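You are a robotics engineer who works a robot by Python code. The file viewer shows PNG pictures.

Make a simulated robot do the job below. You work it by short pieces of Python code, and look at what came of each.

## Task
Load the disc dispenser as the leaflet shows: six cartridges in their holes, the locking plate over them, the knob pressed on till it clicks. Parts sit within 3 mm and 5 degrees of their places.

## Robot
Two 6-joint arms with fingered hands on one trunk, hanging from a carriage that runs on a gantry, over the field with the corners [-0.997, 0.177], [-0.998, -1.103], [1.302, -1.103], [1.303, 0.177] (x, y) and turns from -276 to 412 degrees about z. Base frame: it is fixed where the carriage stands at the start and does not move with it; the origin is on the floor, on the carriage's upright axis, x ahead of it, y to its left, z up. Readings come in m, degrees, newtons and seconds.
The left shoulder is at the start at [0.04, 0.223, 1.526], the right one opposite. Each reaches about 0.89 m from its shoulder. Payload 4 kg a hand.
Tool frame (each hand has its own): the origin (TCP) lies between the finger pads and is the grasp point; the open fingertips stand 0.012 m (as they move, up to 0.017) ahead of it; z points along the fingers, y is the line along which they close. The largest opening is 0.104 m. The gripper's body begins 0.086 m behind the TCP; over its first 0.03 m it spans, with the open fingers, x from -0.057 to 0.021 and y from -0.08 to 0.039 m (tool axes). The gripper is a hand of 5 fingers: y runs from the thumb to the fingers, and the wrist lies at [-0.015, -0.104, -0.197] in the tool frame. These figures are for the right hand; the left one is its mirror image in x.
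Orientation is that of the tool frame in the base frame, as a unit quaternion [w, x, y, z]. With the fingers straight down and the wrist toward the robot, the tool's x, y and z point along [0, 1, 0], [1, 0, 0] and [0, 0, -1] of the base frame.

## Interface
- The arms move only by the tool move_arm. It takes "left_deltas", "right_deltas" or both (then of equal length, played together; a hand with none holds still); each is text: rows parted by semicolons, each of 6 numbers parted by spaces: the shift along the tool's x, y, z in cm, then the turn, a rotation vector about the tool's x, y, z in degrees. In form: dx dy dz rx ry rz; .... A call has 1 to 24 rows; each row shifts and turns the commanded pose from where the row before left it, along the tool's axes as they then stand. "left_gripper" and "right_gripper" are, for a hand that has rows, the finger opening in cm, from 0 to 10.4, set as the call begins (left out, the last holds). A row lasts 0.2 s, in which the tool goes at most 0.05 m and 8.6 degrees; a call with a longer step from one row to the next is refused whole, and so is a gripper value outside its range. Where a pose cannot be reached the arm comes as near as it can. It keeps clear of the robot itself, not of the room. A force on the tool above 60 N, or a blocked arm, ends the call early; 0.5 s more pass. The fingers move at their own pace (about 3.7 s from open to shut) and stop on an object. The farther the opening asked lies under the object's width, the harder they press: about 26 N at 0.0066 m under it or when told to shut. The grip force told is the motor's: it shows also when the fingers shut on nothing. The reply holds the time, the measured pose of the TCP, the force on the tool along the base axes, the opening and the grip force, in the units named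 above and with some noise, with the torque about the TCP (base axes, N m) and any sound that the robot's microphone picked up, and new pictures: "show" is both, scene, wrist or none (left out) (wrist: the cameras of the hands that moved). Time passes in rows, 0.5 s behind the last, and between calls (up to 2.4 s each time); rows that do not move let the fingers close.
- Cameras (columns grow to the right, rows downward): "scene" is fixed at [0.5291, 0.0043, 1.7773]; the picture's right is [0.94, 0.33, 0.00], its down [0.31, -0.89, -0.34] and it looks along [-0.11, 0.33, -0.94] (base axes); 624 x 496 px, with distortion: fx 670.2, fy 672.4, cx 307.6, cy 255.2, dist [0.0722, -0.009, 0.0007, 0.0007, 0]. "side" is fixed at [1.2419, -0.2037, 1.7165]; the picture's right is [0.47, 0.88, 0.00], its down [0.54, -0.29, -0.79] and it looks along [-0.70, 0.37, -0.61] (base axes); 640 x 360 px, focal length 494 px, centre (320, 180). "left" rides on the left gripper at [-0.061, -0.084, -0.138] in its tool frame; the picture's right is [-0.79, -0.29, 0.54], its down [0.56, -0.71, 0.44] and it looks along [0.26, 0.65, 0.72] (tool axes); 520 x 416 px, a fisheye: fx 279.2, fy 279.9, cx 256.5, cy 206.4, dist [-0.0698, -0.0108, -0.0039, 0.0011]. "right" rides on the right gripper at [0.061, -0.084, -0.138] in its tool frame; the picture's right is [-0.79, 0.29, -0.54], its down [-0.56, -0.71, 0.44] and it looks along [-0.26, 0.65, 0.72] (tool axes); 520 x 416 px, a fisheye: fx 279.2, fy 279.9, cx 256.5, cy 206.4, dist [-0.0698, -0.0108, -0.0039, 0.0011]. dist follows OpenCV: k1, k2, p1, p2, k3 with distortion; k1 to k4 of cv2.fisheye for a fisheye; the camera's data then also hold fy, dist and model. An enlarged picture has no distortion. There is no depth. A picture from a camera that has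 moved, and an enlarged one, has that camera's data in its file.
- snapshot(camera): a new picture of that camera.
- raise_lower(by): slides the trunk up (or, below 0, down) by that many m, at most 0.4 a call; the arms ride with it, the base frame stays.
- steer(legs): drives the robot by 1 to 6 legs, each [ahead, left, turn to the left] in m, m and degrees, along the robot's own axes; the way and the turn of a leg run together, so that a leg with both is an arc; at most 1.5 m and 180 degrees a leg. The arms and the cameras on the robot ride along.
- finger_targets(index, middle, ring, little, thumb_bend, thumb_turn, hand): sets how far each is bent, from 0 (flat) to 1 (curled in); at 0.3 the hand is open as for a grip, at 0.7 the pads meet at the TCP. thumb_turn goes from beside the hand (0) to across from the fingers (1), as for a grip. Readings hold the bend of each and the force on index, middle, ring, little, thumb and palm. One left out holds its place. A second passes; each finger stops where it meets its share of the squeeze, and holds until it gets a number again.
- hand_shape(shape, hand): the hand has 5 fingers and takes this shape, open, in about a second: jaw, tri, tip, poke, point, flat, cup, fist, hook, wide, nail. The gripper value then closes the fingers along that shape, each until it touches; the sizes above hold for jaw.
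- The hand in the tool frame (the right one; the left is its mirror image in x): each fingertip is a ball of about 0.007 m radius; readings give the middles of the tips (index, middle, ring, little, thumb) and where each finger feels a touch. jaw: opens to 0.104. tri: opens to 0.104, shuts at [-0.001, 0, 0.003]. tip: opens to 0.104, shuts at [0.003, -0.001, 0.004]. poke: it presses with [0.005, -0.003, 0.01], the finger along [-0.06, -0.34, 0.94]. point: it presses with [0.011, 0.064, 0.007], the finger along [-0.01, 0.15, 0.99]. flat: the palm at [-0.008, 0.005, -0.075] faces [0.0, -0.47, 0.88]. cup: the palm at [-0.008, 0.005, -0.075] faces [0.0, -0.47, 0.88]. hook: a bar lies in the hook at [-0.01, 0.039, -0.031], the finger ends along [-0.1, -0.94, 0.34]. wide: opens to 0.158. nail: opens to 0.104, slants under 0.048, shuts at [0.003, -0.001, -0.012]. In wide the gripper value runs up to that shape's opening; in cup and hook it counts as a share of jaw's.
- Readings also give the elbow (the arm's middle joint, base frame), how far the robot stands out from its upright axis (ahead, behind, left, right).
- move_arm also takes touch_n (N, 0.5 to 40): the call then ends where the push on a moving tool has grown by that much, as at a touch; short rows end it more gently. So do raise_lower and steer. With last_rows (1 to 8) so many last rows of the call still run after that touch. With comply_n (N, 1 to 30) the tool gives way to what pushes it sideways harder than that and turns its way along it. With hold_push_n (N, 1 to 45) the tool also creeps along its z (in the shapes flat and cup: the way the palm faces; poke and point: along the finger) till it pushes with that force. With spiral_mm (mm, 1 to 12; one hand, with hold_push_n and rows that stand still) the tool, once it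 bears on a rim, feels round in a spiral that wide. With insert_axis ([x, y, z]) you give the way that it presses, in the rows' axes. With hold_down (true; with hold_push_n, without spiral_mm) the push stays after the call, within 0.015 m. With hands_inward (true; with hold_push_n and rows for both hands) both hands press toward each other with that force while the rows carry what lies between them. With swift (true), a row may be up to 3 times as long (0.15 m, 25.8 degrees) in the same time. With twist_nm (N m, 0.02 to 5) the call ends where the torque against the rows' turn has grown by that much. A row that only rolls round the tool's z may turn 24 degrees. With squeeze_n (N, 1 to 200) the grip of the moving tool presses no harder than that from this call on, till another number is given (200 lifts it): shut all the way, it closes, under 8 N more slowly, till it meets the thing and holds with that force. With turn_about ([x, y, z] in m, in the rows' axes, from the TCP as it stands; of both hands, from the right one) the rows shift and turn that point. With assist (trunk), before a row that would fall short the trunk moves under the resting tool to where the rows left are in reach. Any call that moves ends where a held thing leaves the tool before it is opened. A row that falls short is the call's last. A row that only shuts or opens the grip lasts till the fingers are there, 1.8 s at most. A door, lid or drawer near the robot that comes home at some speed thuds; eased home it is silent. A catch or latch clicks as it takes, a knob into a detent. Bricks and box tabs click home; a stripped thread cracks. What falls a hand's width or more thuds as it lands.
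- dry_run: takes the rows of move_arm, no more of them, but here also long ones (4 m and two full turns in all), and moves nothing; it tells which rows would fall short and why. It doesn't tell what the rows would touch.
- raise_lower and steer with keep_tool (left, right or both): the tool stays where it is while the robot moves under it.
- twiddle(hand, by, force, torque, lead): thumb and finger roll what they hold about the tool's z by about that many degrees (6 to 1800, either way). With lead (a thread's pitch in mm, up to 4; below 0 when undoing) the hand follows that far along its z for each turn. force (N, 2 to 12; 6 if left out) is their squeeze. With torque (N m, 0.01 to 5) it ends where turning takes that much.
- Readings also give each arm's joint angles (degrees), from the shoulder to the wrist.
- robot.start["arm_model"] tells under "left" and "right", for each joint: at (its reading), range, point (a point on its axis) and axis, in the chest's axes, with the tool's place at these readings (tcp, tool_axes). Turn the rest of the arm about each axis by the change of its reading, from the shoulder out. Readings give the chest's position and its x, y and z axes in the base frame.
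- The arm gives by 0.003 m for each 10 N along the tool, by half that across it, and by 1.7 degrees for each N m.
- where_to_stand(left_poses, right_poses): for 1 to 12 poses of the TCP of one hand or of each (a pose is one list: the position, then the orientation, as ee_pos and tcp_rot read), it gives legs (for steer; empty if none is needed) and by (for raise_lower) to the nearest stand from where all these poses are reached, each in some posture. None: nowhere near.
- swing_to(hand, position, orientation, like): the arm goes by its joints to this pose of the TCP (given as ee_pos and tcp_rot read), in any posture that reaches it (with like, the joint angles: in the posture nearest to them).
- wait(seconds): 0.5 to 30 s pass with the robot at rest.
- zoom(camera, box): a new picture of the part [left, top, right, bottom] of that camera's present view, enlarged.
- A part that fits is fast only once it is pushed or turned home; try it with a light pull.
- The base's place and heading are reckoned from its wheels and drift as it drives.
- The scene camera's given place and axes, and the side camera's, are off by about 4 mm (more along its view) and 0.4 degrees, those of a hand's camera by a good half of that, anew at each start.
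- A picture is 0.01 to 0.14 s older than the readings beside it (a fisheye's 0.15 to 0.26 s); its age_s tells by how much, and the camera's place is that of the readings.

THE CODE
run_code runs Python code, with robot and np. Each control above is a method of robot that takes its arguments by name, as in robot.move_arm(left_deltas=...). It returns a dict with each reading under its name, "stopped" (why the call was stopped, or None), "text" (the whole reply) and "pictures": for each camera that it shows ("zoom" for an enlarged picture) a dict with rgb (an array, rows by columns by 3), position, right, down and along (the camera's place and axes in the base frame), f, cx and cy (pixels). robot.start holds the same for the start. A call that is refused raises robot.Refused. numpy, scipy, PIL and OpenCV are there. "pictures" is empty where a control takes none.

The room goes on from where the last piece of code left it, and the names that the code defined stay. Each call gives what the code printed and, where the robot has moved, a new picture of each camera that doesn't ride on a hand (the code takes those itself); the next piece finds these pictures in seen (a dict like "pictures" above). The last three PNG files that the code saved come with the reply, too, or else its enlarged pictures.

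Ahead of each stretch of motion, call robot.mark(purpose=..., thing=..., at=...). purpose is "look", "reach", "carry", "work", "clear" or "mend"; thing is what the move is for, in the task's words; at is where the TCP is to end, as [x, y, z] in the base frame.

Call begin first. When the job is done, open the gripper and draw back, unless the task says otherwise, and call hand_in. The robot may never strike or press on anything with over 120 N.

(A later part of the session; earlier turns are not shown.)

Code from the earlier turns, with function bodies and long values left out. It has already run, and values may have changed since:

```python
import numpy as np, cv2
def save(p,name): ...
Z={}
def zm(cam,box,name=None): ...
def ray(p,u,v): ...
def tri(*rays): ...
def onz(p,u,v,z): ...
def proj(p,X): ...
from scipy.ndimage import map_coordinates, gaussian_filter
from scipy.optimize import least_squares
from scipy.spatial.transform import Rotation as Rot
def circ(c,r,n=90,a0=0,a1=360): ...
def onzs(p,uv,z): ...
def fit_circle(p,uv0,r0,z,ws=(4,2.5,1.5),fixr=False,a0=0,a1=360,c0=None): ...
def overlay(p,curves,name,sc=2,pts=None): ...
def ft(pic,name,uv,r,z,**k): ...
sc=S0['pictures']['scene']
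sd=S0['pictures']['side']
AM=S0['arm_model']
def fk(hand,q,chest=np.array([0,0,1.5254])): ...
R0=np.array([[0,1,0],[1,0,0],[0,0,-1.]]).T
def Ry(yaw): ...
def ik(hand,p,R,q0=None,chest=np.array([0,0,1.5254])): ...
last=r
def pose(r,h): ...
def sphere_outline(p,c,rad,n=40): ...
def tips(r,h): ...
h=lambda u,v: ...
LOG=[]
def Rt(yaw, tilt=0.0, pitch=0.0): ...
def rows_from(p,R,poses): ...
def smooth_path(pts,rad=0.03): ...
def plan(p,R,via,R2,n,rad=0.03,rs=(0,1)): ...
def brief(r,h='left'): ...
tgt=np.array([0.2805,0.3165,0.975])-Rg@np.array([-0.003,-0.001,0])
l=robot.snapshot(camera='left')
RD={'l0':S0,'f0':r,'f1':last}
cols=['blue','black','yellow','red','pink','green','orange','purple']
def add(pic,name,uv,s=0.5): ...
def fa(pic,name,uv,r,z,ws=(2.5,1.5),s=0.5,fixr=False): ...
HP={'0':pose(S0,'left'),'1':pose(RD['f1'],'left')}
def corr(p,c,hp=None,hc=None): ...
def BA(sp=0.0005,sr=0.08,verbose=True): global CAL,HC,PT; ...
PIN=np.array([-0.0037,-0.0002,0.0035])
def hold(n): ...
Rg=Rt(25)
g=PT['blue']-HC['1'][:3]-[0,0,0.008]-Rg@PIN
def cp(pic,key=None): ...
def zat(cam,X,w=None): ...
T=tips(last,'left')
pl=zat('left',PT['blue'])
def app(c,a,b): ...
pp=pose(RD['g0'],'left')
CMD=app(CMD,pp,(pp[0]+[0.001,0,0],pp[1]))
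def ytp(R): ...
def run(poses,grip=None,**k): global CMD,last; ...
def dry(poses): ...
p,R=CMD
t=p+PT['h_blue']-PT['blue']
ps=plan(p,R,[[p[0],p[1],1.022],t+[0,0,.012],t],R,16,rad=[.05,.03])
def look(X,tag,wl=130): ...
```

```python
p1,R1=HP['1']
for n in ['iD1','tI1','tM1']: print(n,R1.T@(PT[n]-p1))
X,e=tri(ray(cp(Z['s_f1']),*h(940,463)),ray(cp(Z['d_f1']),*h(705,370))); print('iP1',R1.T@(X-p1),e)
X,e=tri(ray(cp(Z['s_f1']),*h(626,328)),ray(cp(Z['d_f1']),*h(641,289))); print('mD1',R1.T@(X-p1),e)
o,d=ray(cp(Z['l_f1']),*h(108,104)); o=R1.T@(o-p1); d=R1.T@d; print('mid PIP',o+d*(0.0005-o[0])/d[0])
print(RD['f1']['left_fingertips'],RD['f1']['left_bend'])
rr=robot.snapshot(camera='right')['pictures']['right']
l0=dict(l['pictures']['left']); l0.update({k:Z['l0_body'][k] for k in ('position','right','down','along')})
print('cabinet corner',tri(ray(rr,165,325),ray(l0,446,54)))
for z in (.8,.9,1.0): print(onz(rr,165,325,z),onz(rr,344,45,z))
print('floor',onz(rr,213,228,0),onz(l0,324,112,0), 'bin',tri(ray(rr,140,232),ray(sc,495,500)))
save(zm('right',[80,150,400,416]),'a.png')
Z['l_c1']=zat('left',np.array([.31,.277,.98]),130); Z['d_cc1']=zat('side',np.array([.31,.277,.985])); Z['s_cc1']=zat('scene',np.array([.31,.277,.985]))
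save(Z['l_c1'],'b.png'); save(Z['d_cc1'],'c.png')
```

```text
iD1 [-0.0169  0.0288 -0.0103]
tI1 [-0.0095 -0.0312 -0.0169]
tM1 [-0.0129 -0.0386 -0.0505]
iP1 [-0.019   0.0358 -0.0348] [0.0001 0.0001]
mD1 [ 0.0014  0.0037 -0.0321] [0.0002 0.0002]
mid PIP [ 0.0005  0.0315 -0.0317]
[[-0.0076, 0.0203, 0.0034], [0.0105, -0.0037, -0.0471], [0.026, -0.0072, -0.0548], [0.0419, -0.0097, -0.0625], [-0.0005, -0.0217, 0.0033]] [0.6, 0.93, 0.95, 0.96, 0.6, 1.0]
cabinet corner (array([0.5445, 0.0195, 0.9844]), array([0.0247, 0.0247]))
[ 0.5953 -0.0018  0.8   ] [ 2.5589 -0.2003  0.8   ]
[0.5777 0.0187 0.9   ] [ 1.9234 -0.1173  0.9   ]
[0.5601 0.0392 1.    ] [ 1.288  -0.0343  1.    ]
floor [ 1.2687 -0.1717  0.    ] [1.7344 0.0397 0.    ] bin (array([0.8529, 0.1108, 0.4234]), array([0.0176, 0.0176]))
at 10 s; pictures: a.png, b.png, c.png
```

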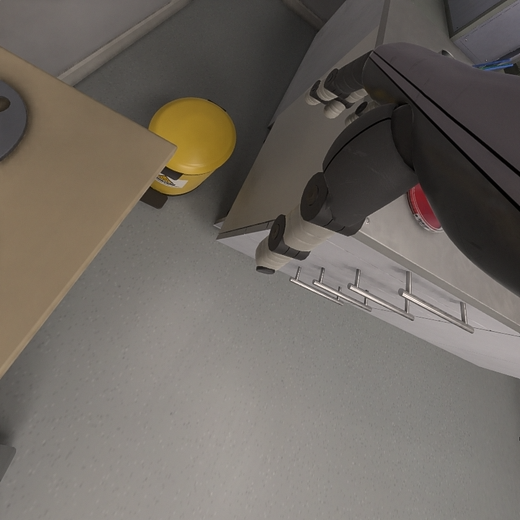

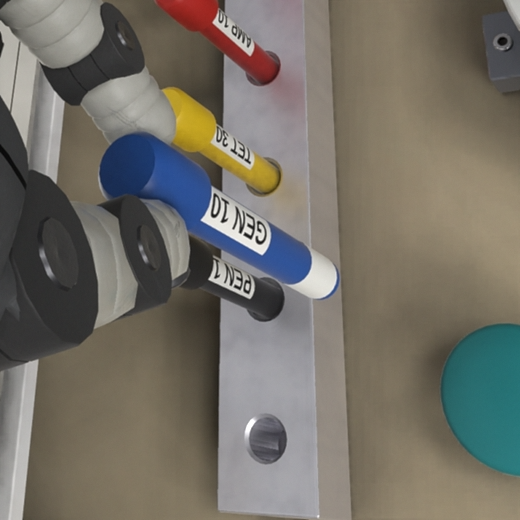

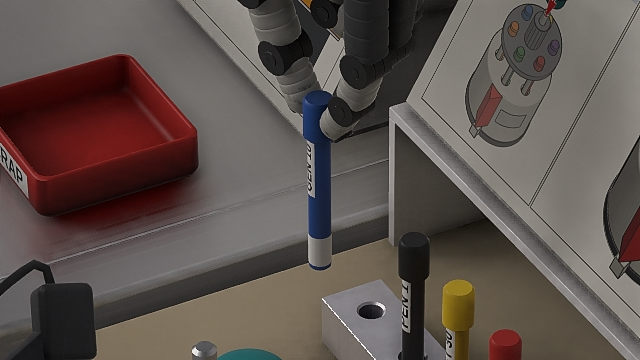

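```python
_G={}
def gimg(p):
    k=id(p['rgb'])
    if k not in _G: _G[k]=(p['rgb'],gaussian_filter(np.asarray(p['rgb'],float),(0.7,0.7,0)))
    return _G[k][1]
def edges(p,A,N,w):
    img=gimg(p); s=np.arange(-w,w+.01,.2 if w>3 else .1); pts=A[:,None,:]+s[None,:,None]*N[:,None,:]; g=0
    for ch in range(3):
        a=map_coordinates(img[...,ch],[pts[...,1]+.6*N[:,None,1],pts[...,0]+.6*N[:,None,0]],order=2,mode='nearest',prefilter=False)
        b=map_coordinates(img[...,ch],[pts[...,1]-.6*N[:,None,1],pts[...,0]-.6*N[:,None,0]],order=2,mode='nearest',prefilter=False)
        g=g+(a-b)**2
    g=np.sqrt(g); pk=np.zeros_like(g); pk[:,1:-1]=g[:,1:-1]*((g[:,1:-1]>=g[:,:-2])&(g[:,1:-1]>=g[:,2:]))
    sc_=np.sqrt(pk)*np.exp(-.5*(s/w)**2)[None]; i=sc_.argmax(1); k=np.arange(len(A))
    ok=(pk[k,i]>2.0)&(A[:,0]>w+1)&(A[:,1]>w+1)&(A[:,0]<img.shape[1]-w-2)&(A[:,1]<img.shape[0]-w-2)
    return pts[k,i],ok
def basis(u):
    a=np.cross([0,1.,0],u); a/=np.linalg.norm(a); return a,np.cross(u,a)
def m_circ(c,u,r,cam,n=40,part=None):
    d=cam-c; d=d-u*(d@u); d/=np.linalg.norm(d); e=np.cross(u,d)
    t=np.linspace(0,2*np.pi,n,endpoint=False) if part is None else np.linspace(-1.3,1.3,n)+(0 if part=='near' else np.pi)
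    return c+r*(np.outer(np.cos(t),d)+np.outer(np.sin(t),e)), np.outer(-np.sin(t),d)+np.outer(np.cos(t),e)
def m_sil(a,b,r,cam,n=20):
    u=(b-a)/np.linalg.norm(b-a); d=cam-a; d=d-u*(d@u); D=np.linalg.norm(d); d/=D; e=np.cross(u,d); c=r/D; s=np.sqrt(max(1-c*c,0))
    L=a+np.outer(np.linspace(0,1,n),b-a)
    return np.r_[L+r*(c*d+s*e),L+r*(c*d-s*e)], np.tile(u,(2*n,1))
def cat(l): return np.concatenate([a for a,_ in l]),np.concatenate([b for _,b in l])
def track(model,pics,x0,sig,ws=(8,5,3,2,1.5)):
    x0=np.array(x0,float); x=x0.copy(); sig=np.array(sig,float)
    for w in ws:
        D=[]
        for j,p in enumerate(pics):
            X,T=model(x,p['position'],j); A=proj(p,X); t=proj(p,X+T*1e-4)-A; t/=np.linalg.norm(t,axis=1)[:,None]; N=np.c_[t[:,1],-t[:,0]]
            E,ok=edges(p,A,N,w); D.append((E,N,ok))
        def res(y):
            return np.concatenate([((proj(p,model(y,p['position'],j)[0])-E)*N).sum(1)[ok] for j,(p,(E,N,ok)) in enumerate(zip(pics,D))]+[(y-x0)/sig*0.5])
        o=least_squares(res,x,x_scale=np.minimum(sig,1e-2),loss='cauchy',f_scale=max(.4,w/5)); x=o.x
    return x,(np.median(abs(o.fun)).round(2),[int(d[2].sum()) for d in D],len(D[0][2]))
CL=dict(L=.085,rb=.005,rc=.0066,lc=.02)
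def cart_geom(x,cam,L,rb,rc,lc):
    A=x[:3]; u=np.array([x[3],x[4],-1.]); u/=np.linalg.norm(u)
    return cat([m_circ(A,-u,.00578,cam,30),m_sil(A+u*.002,A+u*(lc-.002),rc,cam,10),m_circ(A+u*lc,-u,rc-.0002,cam,12,'near'),m_sil(A+u*(lc+.008),A+u*(L-.003),rb,cam,30),m_circ(A+u*(L-.001),-u,rb,cam,14,'near')])
def cart(x,cam,j=0): return cart_geom(x,cam,**CL)
pics=[cp(Z['d_cc1']),cp(Z['s_cc1']),cp(Z['l_c1'])]
A,e=tri(ray(pics[0],318,98),ray(pics[2],127,166)); B,e2=tri(ray(pics[0],320,264),ray(pics[2],322,281)); print(A,e,B,e2)
mod=lambda x,cam,j: cart_geom(x[:5]+(np.r_[x[9:12],0,0] if j==2 else 0),cam,*x[5:9])
x,i=track(mod,pics,np.r_[A,(B-A)[:2]/.085,A[2]-B[2],.005,.0066,.02,0,0,0],[.005]*3+[.05]*2+[.005,.001,.001,.003]+[.001]*3); print(x*1e3,i)
for p,n in zip(pics,'abc'): overlay(p,[mod(x,p['position'],'abc'.index(n))[0]],n+'.png')
xc1=x
```

```text
[0.3085 0.2754 1.0252] [0.0001 0.0001] [0.3075 0.2756 0.9369] [0.0005 0.0005]
[ 310.093   275.0603 1026.7156   -7.9742   -1.7802   86.6495    4.9368    6.9936   18.8233   -1.6956    0.0902   -0.9051] (np.float64(0.23), [122, 126, 117], 136)
at 10 s; pictures: a.png, b.png, c.png
```

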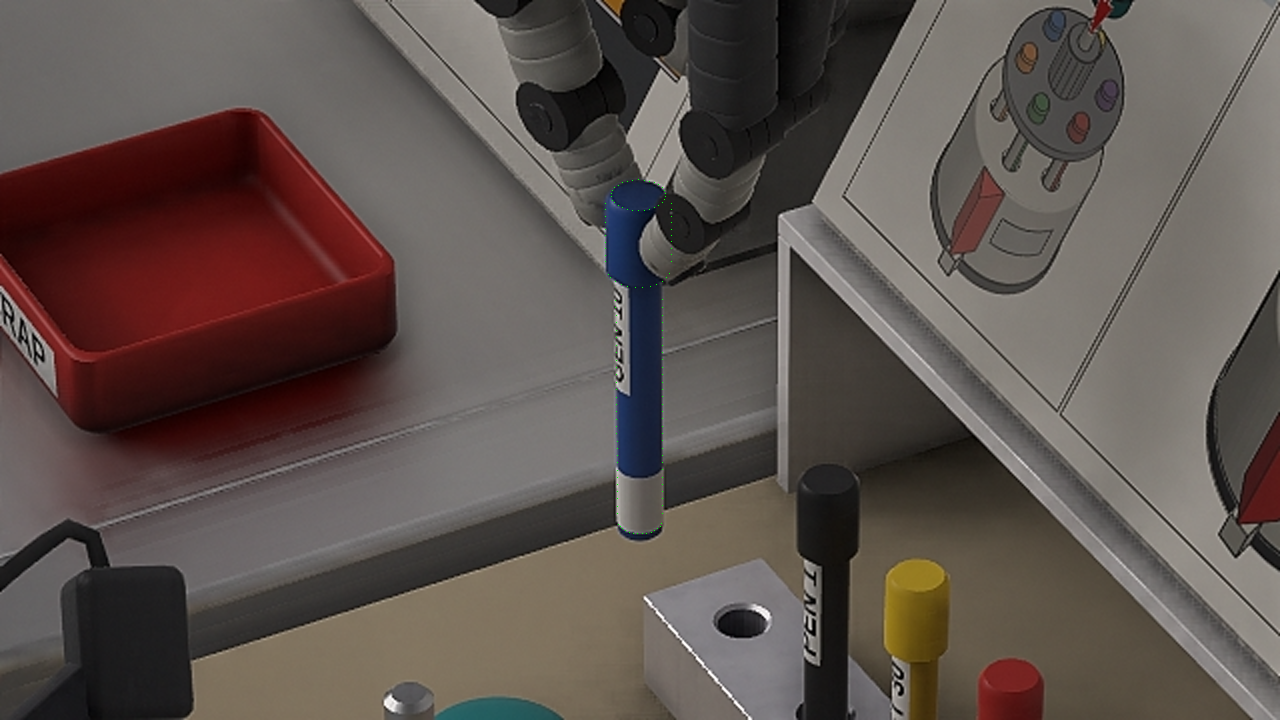

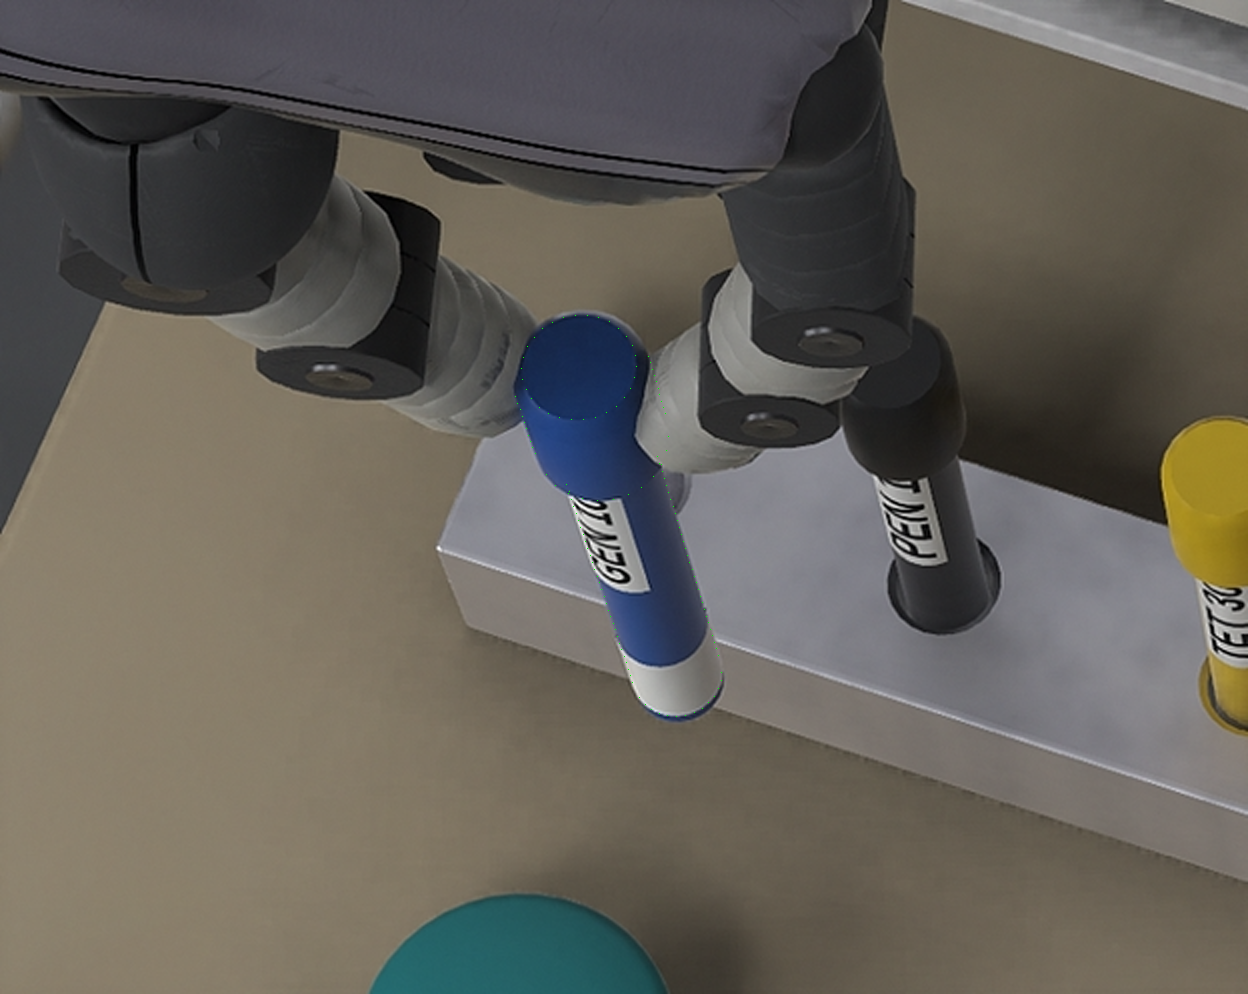

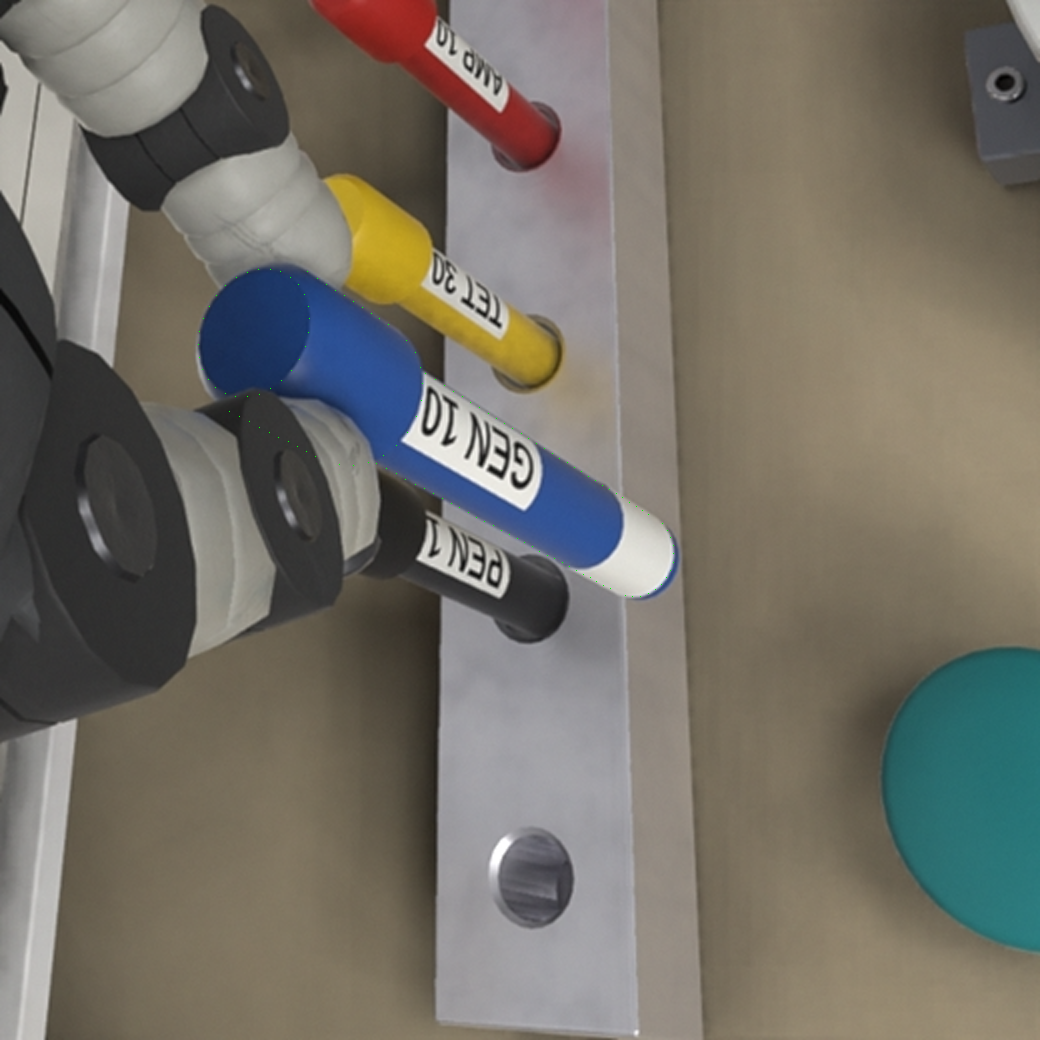

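```python
CL=dict(L=.08665,rb=.00495,rc=.007,lc=.0188)
def chain(pts,rs,n=8):
    pts=np.array(pts)/1e3; o=[]
    for i in range(len(pts)-1):
        for t in np.linspace(0,1,n): o.append(np.r_[pts[i]*(1-t)+pts[i+1]*t,(rs[i]*(1-t)+rs[i+1]*t)/1e3])
    return o
HAND=np.array(chain([(-7,18,3.5),(-8.5,27,-10),(-9.5,35,-34),(-11,20,-78)],[7,8,9,10])+chain([(-6,11,4),(-7.5,21,-9),(-9,31,-33)],[7,8,9])
 +chain([(0,-19,3),(-1,-29,-17),(-2,-38,-50),(-4,-40,-95)],[7.8,9,11,17])+chain([(0,-13,3),(-1,-24,-17),(-2,-35,-50)],[7.8,9,11])
 +chain([(10.5,-3.7,-47),(10,4,-32),(10,31.5,-32),(10,22,-78)],[7,8,9,10])+chain([(26,-7.2,-55),(27,0,-39),(28,26,-38),(29,19,-80)],[7,8,9,10])
 +chain([(42,-9.7,-62),(43,-3,-49),(45,17,-48),(48,14,-84)],[6.5,7.5,8,9]))
def dcyl(Pw,c,r):
    dr=np.linalg.norm(Pw[:,:2]-c[:2],axis=1)-r; dz=Pw[:,2]-c[2]
    return np.where((dr>0)&(dz>0),np.hypot(dr,dz),np.maximum(dr,dz))
order=['blue','yellow','purple','red','green','orange']
BODY=np.array([[-.061,-.084,-.138,.03],[.015,-.104,-.197,.05],[.04,0,-.095,.022],[.015,-.06,-.14,.04]])
def clear(col,R,ztop=.956):
    c=PT['h_'+col].copy(); c[2]=ztop-.008; Pw=(HAND[:,:3]-PIN)@R.T+c
    a=(dcyl(Pw,PT['post'],.005)-HAND[:,3]).min()
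    b=min([1]+[(dcyl(Pw,np.r_[PT['h_'+k][:2],ztop],.007)-HAND[:,3]).min() for k in order[:order.index(col)]])
    c=PT[col]-[0,0,.008]; Pw=(HAND[:,:3]-PIN)@R.T+c
    d=min([(dcyl(Pw,PT[k],.007)-HAND[:,3]).min() for k in cols if k not in order[:order.index(col)+1]])
    AL=np.r_[HAND,BODY]; Pw=(AL[:,:3]-PIN)@R.T+c; n=np.array([0,-1,.565]); n/=np.linalg.norm(n)
    e=((Pw-[0,.370,.936])@n-AL[:,3]).min()
    return np.array([a,b,d,e])*1e3
for col in order:
    print(col)
    for tilt in (0,10,20,30):
        print('  tilt',tilt,' '.join('%d:%d/%d'%(y,*np.minimum(clear(col,Rt(y,tilt))[:2],99)) for y in range(-75,136,15)))
```

```text
blue
  tilt 0 -75:-5/99 -60:-10/99 -45:-8/99 -30:-8/99 -15:-10/99 0:-2/99 15:5/99 30:12/99 45:17/99 60:20/99 75:22/99 90:18/99 105:11/99 120:3/99 135:-4/99
  tilt 10 -75:-5/99 -60:-4/99 -45:-12/99 -30:-7/99 -15:-12/99 0:-8/99 15:-1/99 30:6/99 45:14/99 60:20/99 75:19/99 90:12/99 105:4/99 120:-4/99 135:-10/99
  tilt 20 -75:-1/99 -60:-2/99 -45:-6/99 -30:-12/99 -15:-9/99 0:-12/99 15:-6/99 30:1/99 45:8/99 60:16/99 75:14/99 90:6/99 105:-2/99 120:-10/99 135:-13/99
  tilt 30 -75:5/99 -60:1/99 -45:0/99 -30:-7/99 -15:-11/99 0:-11/99 15:-7/99 30:0/99 45:6/99 60:10/99 75:9/99 90:1/99 105:-6/99 120:-13/99 135:-11/99
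yellow
  tilt 0 -75:-10/15 -60:-2/18 -45:5/20 -30:12/16 -15:17/11 0:20/5 15:22/0 30:18/-4 45:11/-4 60:3/0 75:-4/4 90:-12/9 105:-8/13 120:0/17 135:6/20
  tilt 10 -75:-12/13 -60:-8/18 -45:-1/19 -30:6/14 -15:14/9 0:20/3 15:19/-1 30:12/-4 45:4/-3 60:-4/0 75:-10/5 90:-11/10 105:-4/13 120:2/17 135:7/20
  tilt 20 -75:-9/12 -60:-12/17 -45:-6/17 -30:1/12 -15:8/7 0:16/1 15:14/-3 30:6/-5 45:-2/-2 60:-10/1 75:-13/5 90:-7/10 105:-1/14 120:3/17 135:7/19
  tilt 30 -75:-11/10 -60:-11/16 -45:-7/14 -30:0/9 -15:6/4 0:10/0 15:9/-4 30:1/-4 45:-6/-1 60:-13/1 75:-11/6 90:-5/10 105:0/14 120:3/17 135:8/19
purple
  tilt 0 -75:17/11 -60:20/5 -45:22/0 -30:18/-4 -15:11/-4 0:3/0 15:-4/4 30:-12/9 45:-8/13 60:0/17 75:6/20 90:2/17 105:-4/12 120:-8/6 135:-9/0
  tilt 10 -75:14/9 -60:20/3 -45:19/-1 -30:12/-4 -15:4/-3 0:-4/0 15:-10/5 30:-11/10 45:-4/13 60:2/17 75:7/20 90:5/17 105:0/13 120:-1/7 135:-2/1
  tilt 20 -75:8/7 -60:16/1 -45:14/-3 -30:6/-5 -15:-2/-2 0:-10/1 15:-13/5 30:-7/10 45:-1/14 60:3/17 75:7/19 90:10/16 105:8/12 120:7/8 135:5/2
  tilt 30 -75:6/4 -60:10/0 -45:9/-4 -30:1/-4 -15:-6/-1 0:-13/1 15:-11/6 30:-5/10 45:0/14 60:3/17 75:7/19 90:12/16 105:16/12 120:16/7 135:14/3
red
  tilt 0 -75:11/-4 -60:3/0 -45:-4/4 -30:-12/9 -15:-8/13 0:0/17 15:6/20 30:2/17 45:-4/12 60:-8/6 75:-9/0 90:-9/-4 105:-5/-5 120:-10/-1 135:-8/4
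  tilt 10 -75:4/-3 -60:-4/0 -45:-10/5 -30:-11/10 -15:-4/13 0:2/17 15:7/20 30:5/17 45:0/13 60:-1/7 75:-3/1 90:-5/-4 105:-5/-6 120:-4/-3 135:-12/2
  tilt 20 -75:-2/-2 -60:-10/1 -45:-13/5 -30:-7/10 -15:-1/14 0:3/17 15:7/19 30:10/17 45:8/12 60:7/8 75:5/2 90:2/-3 105:-1/-7 120:-2/-5 135:-6/0
  tilt 30 -75:-6/-1 -60:-13/1 -45:-11/6 -30:-5/10 -15:0/14 0:3/17 15:7/19 30:12/16 45:16/12 60:16/7 75:14/3 90:10/-2 105:5/-8 120:1/-7 135:0/-1
green
  tilt 0 -75:-8/13 -60:0/15 -45:6/16 -30:2/17 -15:-4/12 0:-8/6 15:-9/0 30:-10/-4 45:-5/-5 60:-10/-1 75:-8/4 90:-8/10 105:-10/15 120:-2/15 135:5/15
  tilt 10 -75:-4/13 -60:2/15 -45:7/17 -30:5/17 -15:0/13 0:-1/7 15:-2/1 30:-5/-4 45:-5/-6 60:-4/-3 75:-12/2 90:-7/8 105:-12/13 120:-8/16 135:-1/14
  tilt 20 -75:-1/13 -60:3/15 -45:7/19 -30:10/16 -15:8/12 0:7/8 15:5/2 30:2/-3 45:-1/-7 60:-2/-5 75:-6/0 90:-12/6 105:-9/12 120:-12/16 135:-6/12
  tilt 30 -75:0/14 -60:3/16 -45:8/19 -30:12/16 -15:16/12 0:16/7 15:14/3 30:10/-2 45:5/-8 60:1/-7 75:0/-2 90:-7/3 105:-11/9 120:-11/16 135:-7/11
orange
  tilt 0 -75:-4/-4 -60:-8/0 -45:-9/0 -30:-10/-4 -15:-5/-5 0:-10/-1 15:-8/4 30:-8/10 45:-10/12 60:-2/6 75:5/0 90:12/-4 105:17/-5 120:20/-1 135:22/0
  tilt 10 -75:0/-3 -60:-1/0 -45:-2/1 -30:-5/-4 -15:-5/-6 0:-4/-3 15:-12/2 30:-7/8 45:-12/13 60:-8/8 75:-1/1 90:6/-4 105:14/-6 120:20/-3 135:19/-1
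  tilt 20 -75:8/-2 -60:7/1 -45:5/2 -30:2/-3 -15:-1/-7 0:-2/-5 15:-6/0 30:-12/6 45:-9/12 60:-12/8 75:-6/2 90:1/-3 105:8/-7 120:16/-5 135:14/-2
  tilt 30 -75:16/-1 -60:16/1 -45:14/3 -30:10/-2 -15:5/-8 0:1/-7 15:0/-2 30:-7/3 45:-11/9 60:-11/8 75:-7/3 90:0/-2 105:6/-8 120:10/-7 135:9/-4
at 10 s; pictures: none, as the robot has not moved
```

```python
PLAN=dict(blue=(33,0),yellow=(-12,0),purple=(88,25),red=(32,25),green=(-22,25),orange=(-50,28))
def allposes():
    o=[]
    for col,(y,t) in PLAN.items():
        if col!='blue': o+=[(col+' pick',PT[col]-[0,0,.004],Rt(y-8,t)),(col+' up',PT[col]+[0,0,.11],Rt(y-8,t))]
        o+=[(col+' over',PT['h_'+col]+[0,0,.14],Rt(y,t)),(col+' in',PT['h_'+col]+[0,0,.04],Rt(y,t))]
    o+=[('plate',PT['plate_top']-[0,0,.008],Rt(0)),('plate over',PT['post']+[0,0,.04],Rt(0)),('knob',np.array([.292,.247,.873]),Rt(0))]
    return o
for sx,sy in [(0,-.18),(0.03,-.18)]:
    print(sx,sy)
    for n,p,R in allposes():
        q,e=ik('left',p,R,q0=[-10,10,0,100,0,-55,0],chest=np.array([sx,sy,1.5254])); print('  ',n,q.round(0),round(e,1),'elbow',(fk('left',q)[2][3]).round(2))
def label(p,x):
    A=x[:3]; u=np.array([x[3],x[4],-1.]); u/=np.linalg.norm(u); a,b=basis(-u)
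    d=p['position']-A; az=np.degrees(np.arctan2(d[1],d[0])); th=az+np.arange(-80,80.1,1.)
    im=[]
    for s in np.arange(.028,.046,.0005):
        X=A+u*s+.005*(np.outer(np.cos(np.radians(th)),a)+np.outer(np.sin(np.radians(th)),b)); uv=proj(p,X)
        im.append(np.stack([map_coordinates(np.asarray(p['rgb'],float)[...,c],[uv[:,1],uv[:,0]],order=1) for c in range(3)],1))
    im=np.array(im); m=im.mean(0); sat=(m.max(1)-m.min(1)); g=np.gradient(gaussian_filter(sat,1.5))
    return th[g.argmin()].round(1),th[g.argmax()].round(1),g.min().round(1),g.max().round(1)
for pic,c in [('s_c1','blue'),('s_c1','yellow'),('s_c2','red'),('s_c2','green'),('s_c3','orange'),('s_c3','purple')]: print(c,label(cp(Z[pic]),np.r_[PT[c],0,0]))
print('held',label(cp(Z['s_cc1']),xc1),label(cp(Z['l_c1']),xc1[:5]+np.r_[xc1[9:12],0,0]))
```

```text
0 -0.18
   blue over [-18.  13.   0. 119. -11. -72.  41.] 0.0 elbow [-0.04  0.3   1.2 ]
   blue in [-18.   9.   0. 100. -16. -54.  44.] 0.0 elbow [-0.03  0.28  1.19]
   yellow pick [-18.  44.   0.  89.  65. -37. -34.] 0.0 elbow [-0.01  0.46  1.28]
   yellow up [-41.  74.   0. 108.  59. -19.   2.] 0.0 elbow [-0.    0.55  1.43]
   yellow over [-19.  38.   0. 117.  33. -55.   5.] 0.0 elbow [-0.02  0.44  1.26]
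   yellow in [-15.  26.   0.  99.  32. -47. -11.] 0.0 elbow [-0.01  0.37  1.22]
   purple pick [ 49.   9.   0.   3. -41. -60.  86.] 41.0 elbow [0.31 0.28 1.32]
   purple up [ 58.  10.   0.   3. -39. -75.  78.] 0.2 elbow [0.34 0.28 1.37]
   purple over [  20.   -0.    0.   73.  -41. -111.   71.] 0.0 elbow [0.19 0.22 1.21]
   purple in [ 21.  -1.   0.  52. -38. -96.  83.] 0.0 elbow [0.19 0.22 1.22]
   red pick [ -6.  17.   0.  81. -25. -52.  33.] 0.0 elbow [0.03 0.32 1.19]
   red up [ -9.  23.   0. 104. -15. -72.  26.] 0.0 elbow [0.02 0.36 1.21]
   red over [  0.  -8.   0.  98. -46. -76.  24.] 0.0 elbow [0.07 0.18 1.18]
   red in [ -0.  -6.   0.  80. -49. -63.  39.] 0.0 elbow [0.07 0.19 1.18]
   green pick [ -1.  28.   0.  78.  36. -35. -49.] 0.0 elbow [0.07 0.38 1.22]
   green up [ -7.  39.   0.  99.  34. -47. -31.] 0.0 elbow [0.04 0.44 1.26]
   green over [-17.   4.   0. 121.  -4. -60. -27.] 0.0 elbow [-0.03  0.25  1.19]
   green in [-17.   3.   0. 102.  -6. -42. -26.] 0.0 elbow [-0.03  0.24  1.19]
   orange pick [  13.   32.    0.   61.   71.  -48. -101.] 0.0 elbow [0.13 0.41 1.25]
   orange up [  4.  42.   0.  87.  67. -53. -78.] 0.0 elbow [0.09 0.46 1.27]
   orange over [-28.  27.   0. 126.  26. -49. -45.] 0.0 elbow [-0.08  0.38  1.24]
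   orange in [-24.  18.   0. 108.  31. -40. -61.] 0.0 elbow [-0.06  0.33  1.21]
   plate [ 25.  13.   0.  40.  25. -31. -19.] 0.0 elbow [0.21 0.3  1.24]
   plate over [-17.  22.   0. 116.  15. -61.  11.] 0.0 elbow [-0.02  0.35  1.21]
   knob [-27.  25.   0.  90.  24. -26.   0.] 0.0 elbow [-0.08  0.37  1.23]
0.03 -0.18
   blue over [-24.  14.   0. 123. -11. -71.  43.] 0.0 elbow [-0.07  0.31  1.21]
   blue in [-23.  10.   0. 104. -17. -53.  46.] 0.0 elbow [-0.06  0.28  1.2 ]
   yellow pick [-25.  47.   0.  92.  67. -32. -32.] 0.0 elbow [-0.03  0.47  1.3 ]
   yellow up [-54.  79.   0.  95. -24.   7.  88.] 1.0 elbow [0.01 0.56 1.46]
   yellow over [-27.  43.   0. 120.  31. -50.  10.] 0.0 elbow [-0.05  0.46  1.29]
   yellow in [-20.  28.   0. 103.  31. -45.  -8.] 0.0 elbow [-0.04  0.38  1.23]
   purple pick [ 47.  10.   0.   3. -40. -63.  86.] 24.1 elbow [0.31 0.28 1.32]
   purple up [ 41.  11.   0.  36. -35. -89.  68.] 0.0 elbow [0.29 0.29 1.29]
   purple over [  15.   -0.    0.   80.  -42. -112.   69.] 0.0 elbow [0.16 0.22 1.2 ]
   purple in [ 15.  -1.   0.  61. -39. -98.  82.] 0.0 elbow [0.16 0.22 1.2 ]
   red pick [-12.  18.   0.  85. -25. -52.  35.] 0.0 elbow [0.   0.33 1.2 ]
   red up [-15.  26.   0. 108. -15. -72.  30.] 0.0 elbow [-0.01  0.37  1.22]
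   red over [ -5.  -9.   0. 103. -46. -76.  23.] 0.0 elbow [0.04 0.17 1.18]
   red in [ -5.  -6.   0.  85. -49. -63.  39.] 0.0 elbow [0.04 0.19 1.18]
   green pick [ -7.  30.   0.  83.  36. -34. -45.] 0.0 elbow [0.03 0.39 1.23]
   green up [-14.  43.   0. 104.  33. -43. -25.] 0.0 elbow [0.01 0.46 1.27]
   green over [-23.   4.   0. 124.  -4. -59. -27.] 0.0 elbow [-0.06  0.25  1.2 ]
   green in [-22.   3.   0. 105.  -6. -40. -25.] 0.0 elbow [-0.06  0.24  1.19]
   orange pick [  5.  35.   0.  69.  73. -46. -98.] 0.0 elbow [0.1  0.42 1.25]
   orange up [ -4.  47.   0.  93.  70. -48. -75.] 0.0 elbow [0.06 0.47 1.29]
   orange over [-35.  30.   0. 128.  24. -45. -42.] 0.0 elbow [-0.1   0.39  1.26]
   orange in [-29.  19.   0. 111.  30. -37. -60.] 0.0 elbow [-0.09  0.34  1.23]
   plate [ 17.  14.   0.  52.  24. -34. -15.] 0.0 elbow [0.17 0.31 1.21]
   plate over [-23.  24.   0. 119.  14. -58.  14.] 0.0 elbow [-0.05  0.36  1.22]
   knob [-32.  26.   0.  92.  23. -23.   3.] 0.0 elbow [-0.1   0.37  1.25]
blue (np.float64(-32.3), np.float64(-43.3), np.float64(-0.7), np.float64(4.5))
yellow (np.float64(-31.5), np.float64(-44.5), np.float64(-1.4), np.float64(6.8))
red (np.float64(-132.5), np.float64(-44.5), np.float64(-1.4), np.float64(3.9))
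green (np.float64(-136.0), np.float64(-43.0), np.float64(-1.9), np.float64(0.8))
orange (np.float64(-134.3), np.float64(-42.3), np.float64(-8.1), np.float64(4.0))
purple (np.float64(-136.7), np.float64(-43.7), np.float64(-4.0), np.float64(1.5))
held (np.float64(-35.1), np.float64(-52.1), np.float64(-0.5), np.float64(5.7)) (np.float64(-143.9), np.float64(-188.9), np.float64(-11.4), np.float64(2.3))
at 10 s; pictures: none, as the robot has not moved
```

```python
def Rz(a): return Rot.from_euler('z',a,degrees=True).as_matrix()
def evalstand(sx,sy,hd,v=False):
    M=Rz(hd); worst=[]
    for n,p,R in allposes():
        q,e=ik('left',M.T@(p-[sx,sy,0]),M.T@R,q0=[-10,10,0,100,0,-55,0]); el=fk('left',q)[2][3]
        m=[q[1]+(14 if el[0]>0 else 6),q[3]-25,138-q[3],-q[5]-20,q[5]+113,100-e*100]
        worst.append((min(m),n,int(np.argmin(m))))
        if v: print('  ',n,q.round(0),round(e,1),'elbow',(M@el+[sx,sy,0]).round(2))
    return min(worst), (M@np.array([.623,.004,.98])+[sx,sy,0]).round(2)
for pl_ in [(80,15),(-55,0)]:
    PLAN['purple']=pl_; print(pl_,clear('purple',Rt(*pl_)),clear('purple',Rt(pl_[0]-8,pl_[1])))
    for st in [(0,-.15,0),(0,-.18,0),(.03,-.15,0),(.05,-.18,10),(.08,-.17,10),(.1,-.22,20),(.14,-.2,20),(.2,-.26,30)]:
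        print(st,evalstand(*st))
for c in order: print(c,clear(c,Rt(*PLAN[c]))[:2],clear(c,Rt(PLAN[c][0]-8,PLAN[c][1]))[2:])
```

```text
(80, 15) [ 9.0776 19.0597 21.7006 21.2474] [ 6.6075 20.0435 19.8794 23.005 ]
(0, -0.15, 0) ((np.float64(-561.4448339577069), 'purple pick', 5), array([ 0.62, -0.15,  0.98]))
(0, -0.18, 0) ((np.float64(-1072.825686468879), 'purple pick', 5), array([ 0.62, -0.18,  0.98]))
(0.03, -0.15, 0) ((np.float64(-13.08387622818079), 'yellow up', 3), array([ 0.65, -0.15,  0.98]))
(0.05, -0.18, 10) ((np.float64(-391.13133447587484), 'purple pick', 5), array([ 0.66, -0.07,  0.98]))
(0.08, -0.17, 10) ((np.float64(-8.163952391190264), 'red over', 0), array([ 0.69, -0.06,  0.98]))
(0.1, -0.22, 20) ((np.float64(-693.6895545642583), 'purple pick', 5), array([ 0.68, -0.  ,  0.98]))
(0.14, -0.2, 20) ((np.float64(-1463.6223372138318), 'red over', 5), array([0.72, 0.02, 0.98]))
(0.2, -0.26, 30) ((np.float64(-8.77427294862298), 'red over', 0), array([0.74, 0.05, 0.98]))
(-55, 0) [21.5796  3.0875 20.7159 10.7977] [20.0052  6.361  23.5573  6.251 ]
(0, -0.15, 0) ((np.float64(-2974.521697563587), 'purple pick', 5), array([ 0.62, -0.15,  0.98]))
(0, -0.18, 0) ((np.float64(-4019.4132151302274), 'purple pick', 5), array([ 0.62, -0.18,  0.98]))
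(0.03, -0.15, 0) ((np.float64(-1535.3314658755469), 'purple pick', 5), array([ 0.65, -0.15,  0.98]))
(0.05, -0.18, 10) ((np.float64(-3438.4091238628903), 'purple pick', 5), array([ 0.66, -0.07,  0.98]))
(0.08, -0.17, 10) ((np.float64(-1681.4554397732277), 'purple pick', 5), array([ 0.69, -0.06,  0.98]))
(0.1, -0.22, 20) ((np.float64(-4632.397374697349), 'purple pick', 5), array([ 0.68, -0.  ,  0.98]))
(0.14, -0.2, 20) ((np.float64(-2079.8207265909264), 'purple pick', 5), array([0.72, 0.02, 0.98]))
(0.2, -0.26, 30) ((np.float64(-4163.336175564957), 'purple pick', 5), array([0.74, 0.05, 0.98]))
blue [  13.3661 1000.    ] [ 1.6951 18.5846]
yellow [18.1016 10.0832] [ 6.2804 25.1885]
purple [21.5796  3.0875] [23.5573  6.251 ]
red [13.2496 16.5019] [-3.2467 33.973 ]
green [12.9623 15.0533] [ 4.5857 28.2511]
orange [13.5694  4.5288] [42.5015 23.4744]
at 10 s; pictures: none, as the robot has not moved
```

```python
m=AM['left']; IDX=[0,1,3,4,5,6]
AX=np.array(m['axis'])[IDX]; AX/=np.linalg.norm(AX,axis=1)[:,None]; PP=np.array(m['point'])[IDX]; AT=np.array(m['at'])[IDX]
def ikv(P_,R_,it=40):
    n=len(P_); q=np.tile(np.radians([-10,10,95,0,-55,0.]),(n,1))
    for _ in range(it):
        R=np.tile(np.eye(3),(n,1,1)); t=np.zeros((n,3)); ax=[]; pt=[]
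        for i in range(6):
            ax.append(R@AX[i]); pt.append(R@PP[i]+t)
            Ri=Rot.from_rotvec(np.outer(q[:,i]-np.radians(AT[i]),AX[i])).as_matrix()
            t=np.einsum('nij,nj->ni',R,PP[i]-Ri@PP[i])+t; R=R@Ri
        p=R@np.array(m['tcp'])+t; Rr=R@np.array(m['tool_axes']).T
        e=np.c_[P_-p,.3*Rot.from_matrix(R_@Rr.transpose(0,2,1)).as_rotvec()]
        J=np.stack([np.c_[np.cross(a,p-b),.3*a] for a,b in zip(ax,pt)],2)
        dq=np.linalg.solve(J.transpose(0,2,1)@J+1e-4*np.eye(6),np.einsum('nij,ni->nj',J,e)[...,None])[...,0]
        q+=dq*np.minimum(1,.2/np.maximum(abs(dq).max(1),1e-9))[:,None]
    return np.degrees(q),np.linalg.norm(e,axis=1),pt[2]
def margin(q,e,el): return np.min([(q[:,1]+np.where(el[:,0]>.17,15,10))*2,q[:,2]-20,141-q[:,2],-q[:,4]-15,q[:,4]+115,100-e*1e5],0)
CAND={}
for col in order[1:]:
    CAND[col]=[]
    for y in range(-70,131,5):
        for t in (0,10,18,25,30):
            a,b=clear(col,Rt(y,t))[:2]; c,d=clear(col,Rt(y-8,t))[2:]
            if a>8 and b>3 and c>3 and d>15: CAND[col].append((y,t))
    print(col,CAND[col])
import itertools,time
t0=time.time()
ST=np.array(list(itertools.product([0,.03,.06,.09,.12],[-.15,-.18,-.21,-.24],[-10,0,10],[0,-.05])))
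res={}
for col in order[1:]:
    Ps=[];Rs=[]
    for y,t in CAND[col]:
        Ps+=[PT[col]-[0,0,.004],PT[col]+[0,-.01,.08],PT['h_'+col]+[0,0,.11],PT['h_'+col]+[0,0,.04]]; Rs+=[Rt(y-8,t)]*2+[Rt(y,t)]*2
    Ps=np.array(Ps);Rs=np.array(Rs)
    PA=np.concatenate([(Ps-[s[0],s[1],1.5254+s[3]])@Rz(s[2]) for s in ST]); RA=np.concatenate([Rz(s[2]).T@Rs for s in ST])
    res[col]=margin(*ikv(PA,RA,25)).reshape(len(ST),-1,4).min(2)
tot=np.min([v.max(1) for v in res.values()],0)
for i in np.argsort(-tot)[:25]: print(ST[i],tot[i].round(1),[(c,CAND[c][v[i].argmax()],int(v[i].max())) for c,v in res.items()])
print(time.time()-t0)
```

```text
yellow [(-35, 0), (-30, 0), (-25, 0), (-25, 10), (-20, 0), (-20, 10), (-15, 0), (-15, 10), (-15, 18), (-10, 0), (-10, 10), (-5, 0)]
purple [(-65, 18), (-60, 10), (80, 10), (80, 18), (80, 25), (80, 30), (85, 18), (85, 25), (85, 30), (90, 18), (90, 25), (90, 30), (95, 18), (95, 25), (95, 30), (100, 25), (100, 30), (105, 25), (105, 30), (110, 25), (110, 30), (115, 25), (115, 30), (120, 25), (125, 25), (130, 25)]
red [(55, 25), (60, 25), (60, 30), (65, 25), (65, 30), (70, 25), (70, 30), (75, 25), (75, 30)]
green [(-45, 30), (-40, 10), (-40, 18), (-40, 25), (-40, 30), (-35, 18), (-35, 25), (-35, 30), (-30, 18), (-30, 25), (-30, 30), (-25, 18), (-25, 25), (-25, 30), (-20, 25)]
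orange [(-55, 25), (-55, 30), (-50, 25), (-50, 30), (-45, 25), (-45, 30)]
[ 0.06 -0.24  0.    0.  ] 13.2 [('yellow', (-35, 0), 17), ('purple', (80, 10), 16), ('red', (55, 25), 22), ('green', (-40, 10), 21), ('orange', (-45, 25), 13)]
[ 0.03 -0.24  0.   -0.05] 11.9 [('yellow', (-35, 0), 13), ('purple', (80, 10), 11), ('red', (55, 25), 20), ('green', (-40, 10), 17), ('orange', (-45, 30), 15)]
[ 0.   -0.21  0.   -0.05] 11.3 [('yellow', (-35, 0), 18), ('purple', (80, 10), 11), ('red', (65, 25), 13), ('green', (-40, 10), 19), ('orange', (-55, 25), 15)]
[ 0.06 -0.21  0.    0.  ] 10.9 [('yellow', (-35, 0), 10), ('purple', (80, 10), 18), ('red', (70, 25), 14), ('green', (-40, 10), 19), ('orange', (-50, 25), 17)]
[ 0.   -0.18  0.   -0.05] 7.3 [('yellow', (-35, 0), 13), ('purple', (80, 10), 13), ('red', (75, 25), 7), ('green', (-20, 25), 17), ('orange', (-55, 25), 12)]
[ 0.03 -0.18  0.    0.  ] 7.3 [('yellow', (-35, 0), 18), ('purple', (80, 10), 13), ('red', (75, 25), 7), ('green', (-40, 10), 20), ('orange', (-45, 30), 17)]
[ 0.09 -0.21  0.    0.  ] 7.2 [('yellow', (-35, 0), 7), ('purple', (-65, 18), 20), ('red', (70, 25), 13), ('green', (-40, 10), 16), ('orange', (-45, 25), 13)]
[ 0.   -0.15  0.   -0.05] 6.8 [('yellow', (-15, 18), 18), ('purple', (-65, 18), 24), ('red', (75, 30), 6), ('green', (-40, 10), 15), ('orange', (-55, 25), 10)]
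[ 0.03 -0.21  0.    0.  ] 6.2 [('yellow', (-35, 0), 21), ('purple', (80, 10), 6), ('red', (70, 25), 14), ('green', (-40, 10), 22), ('orange', (-55, 25), 19)]
[ 0.06 -0.18  0.    0.  ] 5.5 [('yellow', (-35, 0), 5), ('purple', (-65, 18), 21), ('red', (75, 25), 6), ('green', (-40, 10), 17), ('orange', (-45, 30), 15)]
[ 0.09 -0.24  0.    0.  ] 5.4 [('yellow', (-35, 0), 5), ('purple', (80, 10), 18), ('red', (55, 25), 22), ('green', (-40, 10), 19), ('orange', (-45, 25), 7)]
[ 0.12 -0.24 10.    0.  ] 4.5 [('yellow', (-35, 0), 29), ('purple', (80, 10), 18), ('red', (75, 25), 4), ('green', (-40, 10), 19), ('orange', (-55, 25), 17)]
[ 0.09 -0.24 10.    0.  ] 4.2 [('yellow', (-35, 0), 33), ('purple', (80, 10), 10), ('red', (75, 25), 4), ('green', (-40, 10), 22), ('orange', (-55, 25), 19)]
[ 0.03 -0.21 10.   -0.05] 4.1 [('yellow', (-35, 0), 30), ('purple', (80, 10), 4), ('red', (75, 30), 4), ('green', (-40, 10), 20), ('orange', (-55, 25), 15)]
[ 0.12 -0.24 10.   -0.05] 2.8 [('yellow', (-35, 0), 14), ('purple', (-65, 18), 22), ('red', (75, 25), 2), ('green', (-40, 10), 11), ('orange', (-55, 30), 10)]
[ 0.09 -0.24 10.   -0.05] 2.6 [('yellow', (-35, 0), 25), ('purple', (80, 10), 17), ('red', (75, 25), 2), ('green', (-40, 10), 14), ('orange', (-55, 25), 11)]
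[ 0.06 -0.24 10.   -0.05] 2.5 [('yellow', (-35, 0), 29), ('purple', (80, 10), 15), ('red', (75, 25), 2), ('green', (-40, 10), 18), ('orange', (-55, 25), 14)]
[  0.    -0.15 -10.     0.  ] 2.3 [('yellow', (-15, 18), 2), ('purple', (-65, 18), 19), ('red', (60, 25), 16), ('green', (-40, 10), 19), ('orange', (-45, 25), 17)]
[ 0.   -0.24  0.   -0.05] 1.9 [('yellow', (-35, 0), 24), ('purple', (80, 10), 1), ('red', (55, 25), 21), ('green', (-40, 10), 21), ('orange', (-50, 25), 17)]
[ 0.09 -0.18  0.    0.  ] 1.6 [('yellow', (-15, 18), 1), ('purple', (-60, 10), 24), ('red', (75, 30), 5), ('green', (-40, 10), 14), ('orange', (-55, 30), 13)]
[ 0.03 -0.15  0.    0.  ] -0.4 [('yellow', (-35, 0), 18), ('purple', (-65, 18), 18), ('red', (75, 30), 0), ('green', (-30, 25), 20), ('orange', (-45, 30), 16)]
[ 0.06 -0.15  0.    0.  ] -1.9 [('yellow', (-15, 18), 9), ('purple', (-60, 10), 25), ('red', (75, 30), -1), ('green', (-30, 25), 16), ('orange', (-45, 30), 13)]
[ 0.   -0.15  0.    0.  ] -3.4 [('yellow', (-35, 0), 29), ('purple', (80, 10), -3), ('red', (75, 30), 11), ('green', (-25, 18), 23), ('orange', (-45, 30), 19)]
[ 0.09 -0.15  0.    0.  ] -3.6 [('yellow', (-15, 18), 4), ('purple', (-60, 10), 21), ('red', (75, 30), -3), ('green', (-30, 25), 14), ('orange', (-45, 30), 11)]
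[ 0.06 -0.21 10.    0.  ] -3.8 [('yellow', (-35, 0), 33), ('purple', (80, 10), -2), ('red', (75, 30), -3), ('green', (-40, 10), 24), ('orange', (-55, 25), 19)]
3.024686098098755
at 10 s; pictures: none, as the robot has not moved
```

```python
PLAN=dict(blue=(33,0),yellow=(-25,0),purple=(82,15),red=(58,26),green=(-30,24),orange=(-50,27))
print(evalstand(.045,-.22,0,True))
CMD=(pose(last,'left')[0],CMD[1])
off=np.array([.045,-.22,0])
ap=[(p-off,R) for n,p,R in allposes()]
ps=[(CMD[0]+[0,.145,0],CMD[1])]+ap[:22]
print(robot.dry_run(left_deltas=rows_from(*CMD,ps))['text'])
print(robot.dry_run(left_deltas='0 0 0 0 0 0')['text'],tips(last,'left'))
```

```text
blue over [-30.  28.   0. 123.  -5. -66.  54.] 0.0 elbow [-0.04  0.16  1.25]
   blue in [-26.  18.   0. 104. -12. -50.  51.] 0.0 elbow [-0.03  0.11  1.22]
   yellow pick [-21.  53.   0.  81.  94. -40. -65.] 0.0 elbow [0.04 0.28 1.32]
   yellow up [-51.  96.   0.  92. 164. -19. -95.] 4.6 elbow [0.13 0.35 1.52]
   yellow over [-35.  62.   0. 116.  51. -33.  -1.] 0.0 elbow [0.02 0.31 1.38]
   yellow in [-22.  39.   0. 100.  55. -41. -28.] 0.0 elbow [0.01 0.22 1.27]
   purple pick [ 39.  14.   0.  18. -34. -58.  79.] 0.0 elbow [0.32 0.09 1.28]
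   purple up [ 28.  17.   0.  58. -25. -84.  63.] 0.0 elbow [0.27 0.1  1.25]
   purple over [   5.    6.    0.   94.  -34. -105.   69.] 0.0 elbow [0.15 0.04 1.19]
   purple in [  5.   4.   0.  77. -34. -89.  79.] 0.0 elbow [0.14 0.03 1.19]
   red pick [ -4.  19.   0.  76. -27. -68.  53.] 0.0 elbow [0.09 0.11 1.2 ]
   red up [ -7.  26.   0.  99. -18. -87.  46.] 0.0 elbow [0.08 0.15 1.22]
   red over [  2.  -2.   0.  95. -47. -94.  44.] 0.0 elbow [ 0.13 -0.01  1.18]
   red in [  2.  -2.   0.  77. -47. -81.  58.] 0.0 elbow [ 0.13 -0.01  1.18]
   green pick [ -7.  38.   0.  79.  60. -34. -66.] 0.0 elbow [0.08 0.22 1.25]
   green up [-19.  55.   0. 100.  55. -34. -39.] 0.0 elbow [0.05 0.29 1.33]
   green over [-29.  24.   0. 126.  10. -52. -21.] 0.0 elbow [-0.04  0.14  1.24]
   green in [-26.  15.   0. 107.  11. -38. -32.] 0.0 elbow [-0.03  0.09  1.21]
   orange pick [   7.   39.    0.   62.   81.  -48. -105.] 0.0 elbow [0.15 0.22 1.26]
   orange up [ -5.  53.   0.  88.  81. -47. -81.] 0.0 elbow [0.1  0.28 1.32]
   orange over [-43.  45.   0. 126.  24. -32. -28.] 0.0 elbow [-0.06  0.25  1.33]
   orange in [-32.  29.   0. 110.  37. -32. -58.] 0.0 elbow [-0.05  0.17  1.25]
   plate [ 16.  18.   0.  52.  31. -34. -20.] 0.0 elbow [0.21 0.11 1.22]
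   plate over [-29.  36.   0. 118.  18. -50.  21.] 0.0 elbow [-0.02  0.2   1.27]
   knob [-34.  32.   0.  90.  32. -19.  -0.] 0.0 elbow [-0.05  0.18  1.26]
((np.float64(-363.6012110051359), 'yellow up', 5), array([ 0.67, -0.22,  0.98]))
left hand would fall short: row 5, 7, 8, 9, 10, 11, 12, 13, 14, 15, 16, 17, 18, 19, 20, 21, 22, 23 (row 5: joint 4 at its end (1 is at the shoulder); short by 0.007 m and 0.0 degrees; another posture of the arm reaches the last pose; with assist the robot looks for a place from which the rows are in reach)
left fingertips at the last pose, as now bent (base frame): [[0.329, 0.369, 0.947], [0.31, 0.37, 1.009], [0.318, 0.379, 1.023], [0.325, 0.389, 1.036], [0.319, 0.389, 0.952]]
every row is in reach
left fingertips at the last pose, as now bent (base frame): [[0.319, 0.277, 1.018], [0.301, 0.286, 1.08], [0.292, 0.3, 1.087], [0.282, 0.314, 1.093], [0.296, 0.274, 1.02]] [[0.3187 0.2784 1.0181]
 [0.3001 0.2879 1.0803]
 [0.2913 0.3022 1.0874]
 [0.2822 0.3159 1.0926]
 [0.2962 0.2755 1.0204]]
at 10 s; pictures: scene, side
```

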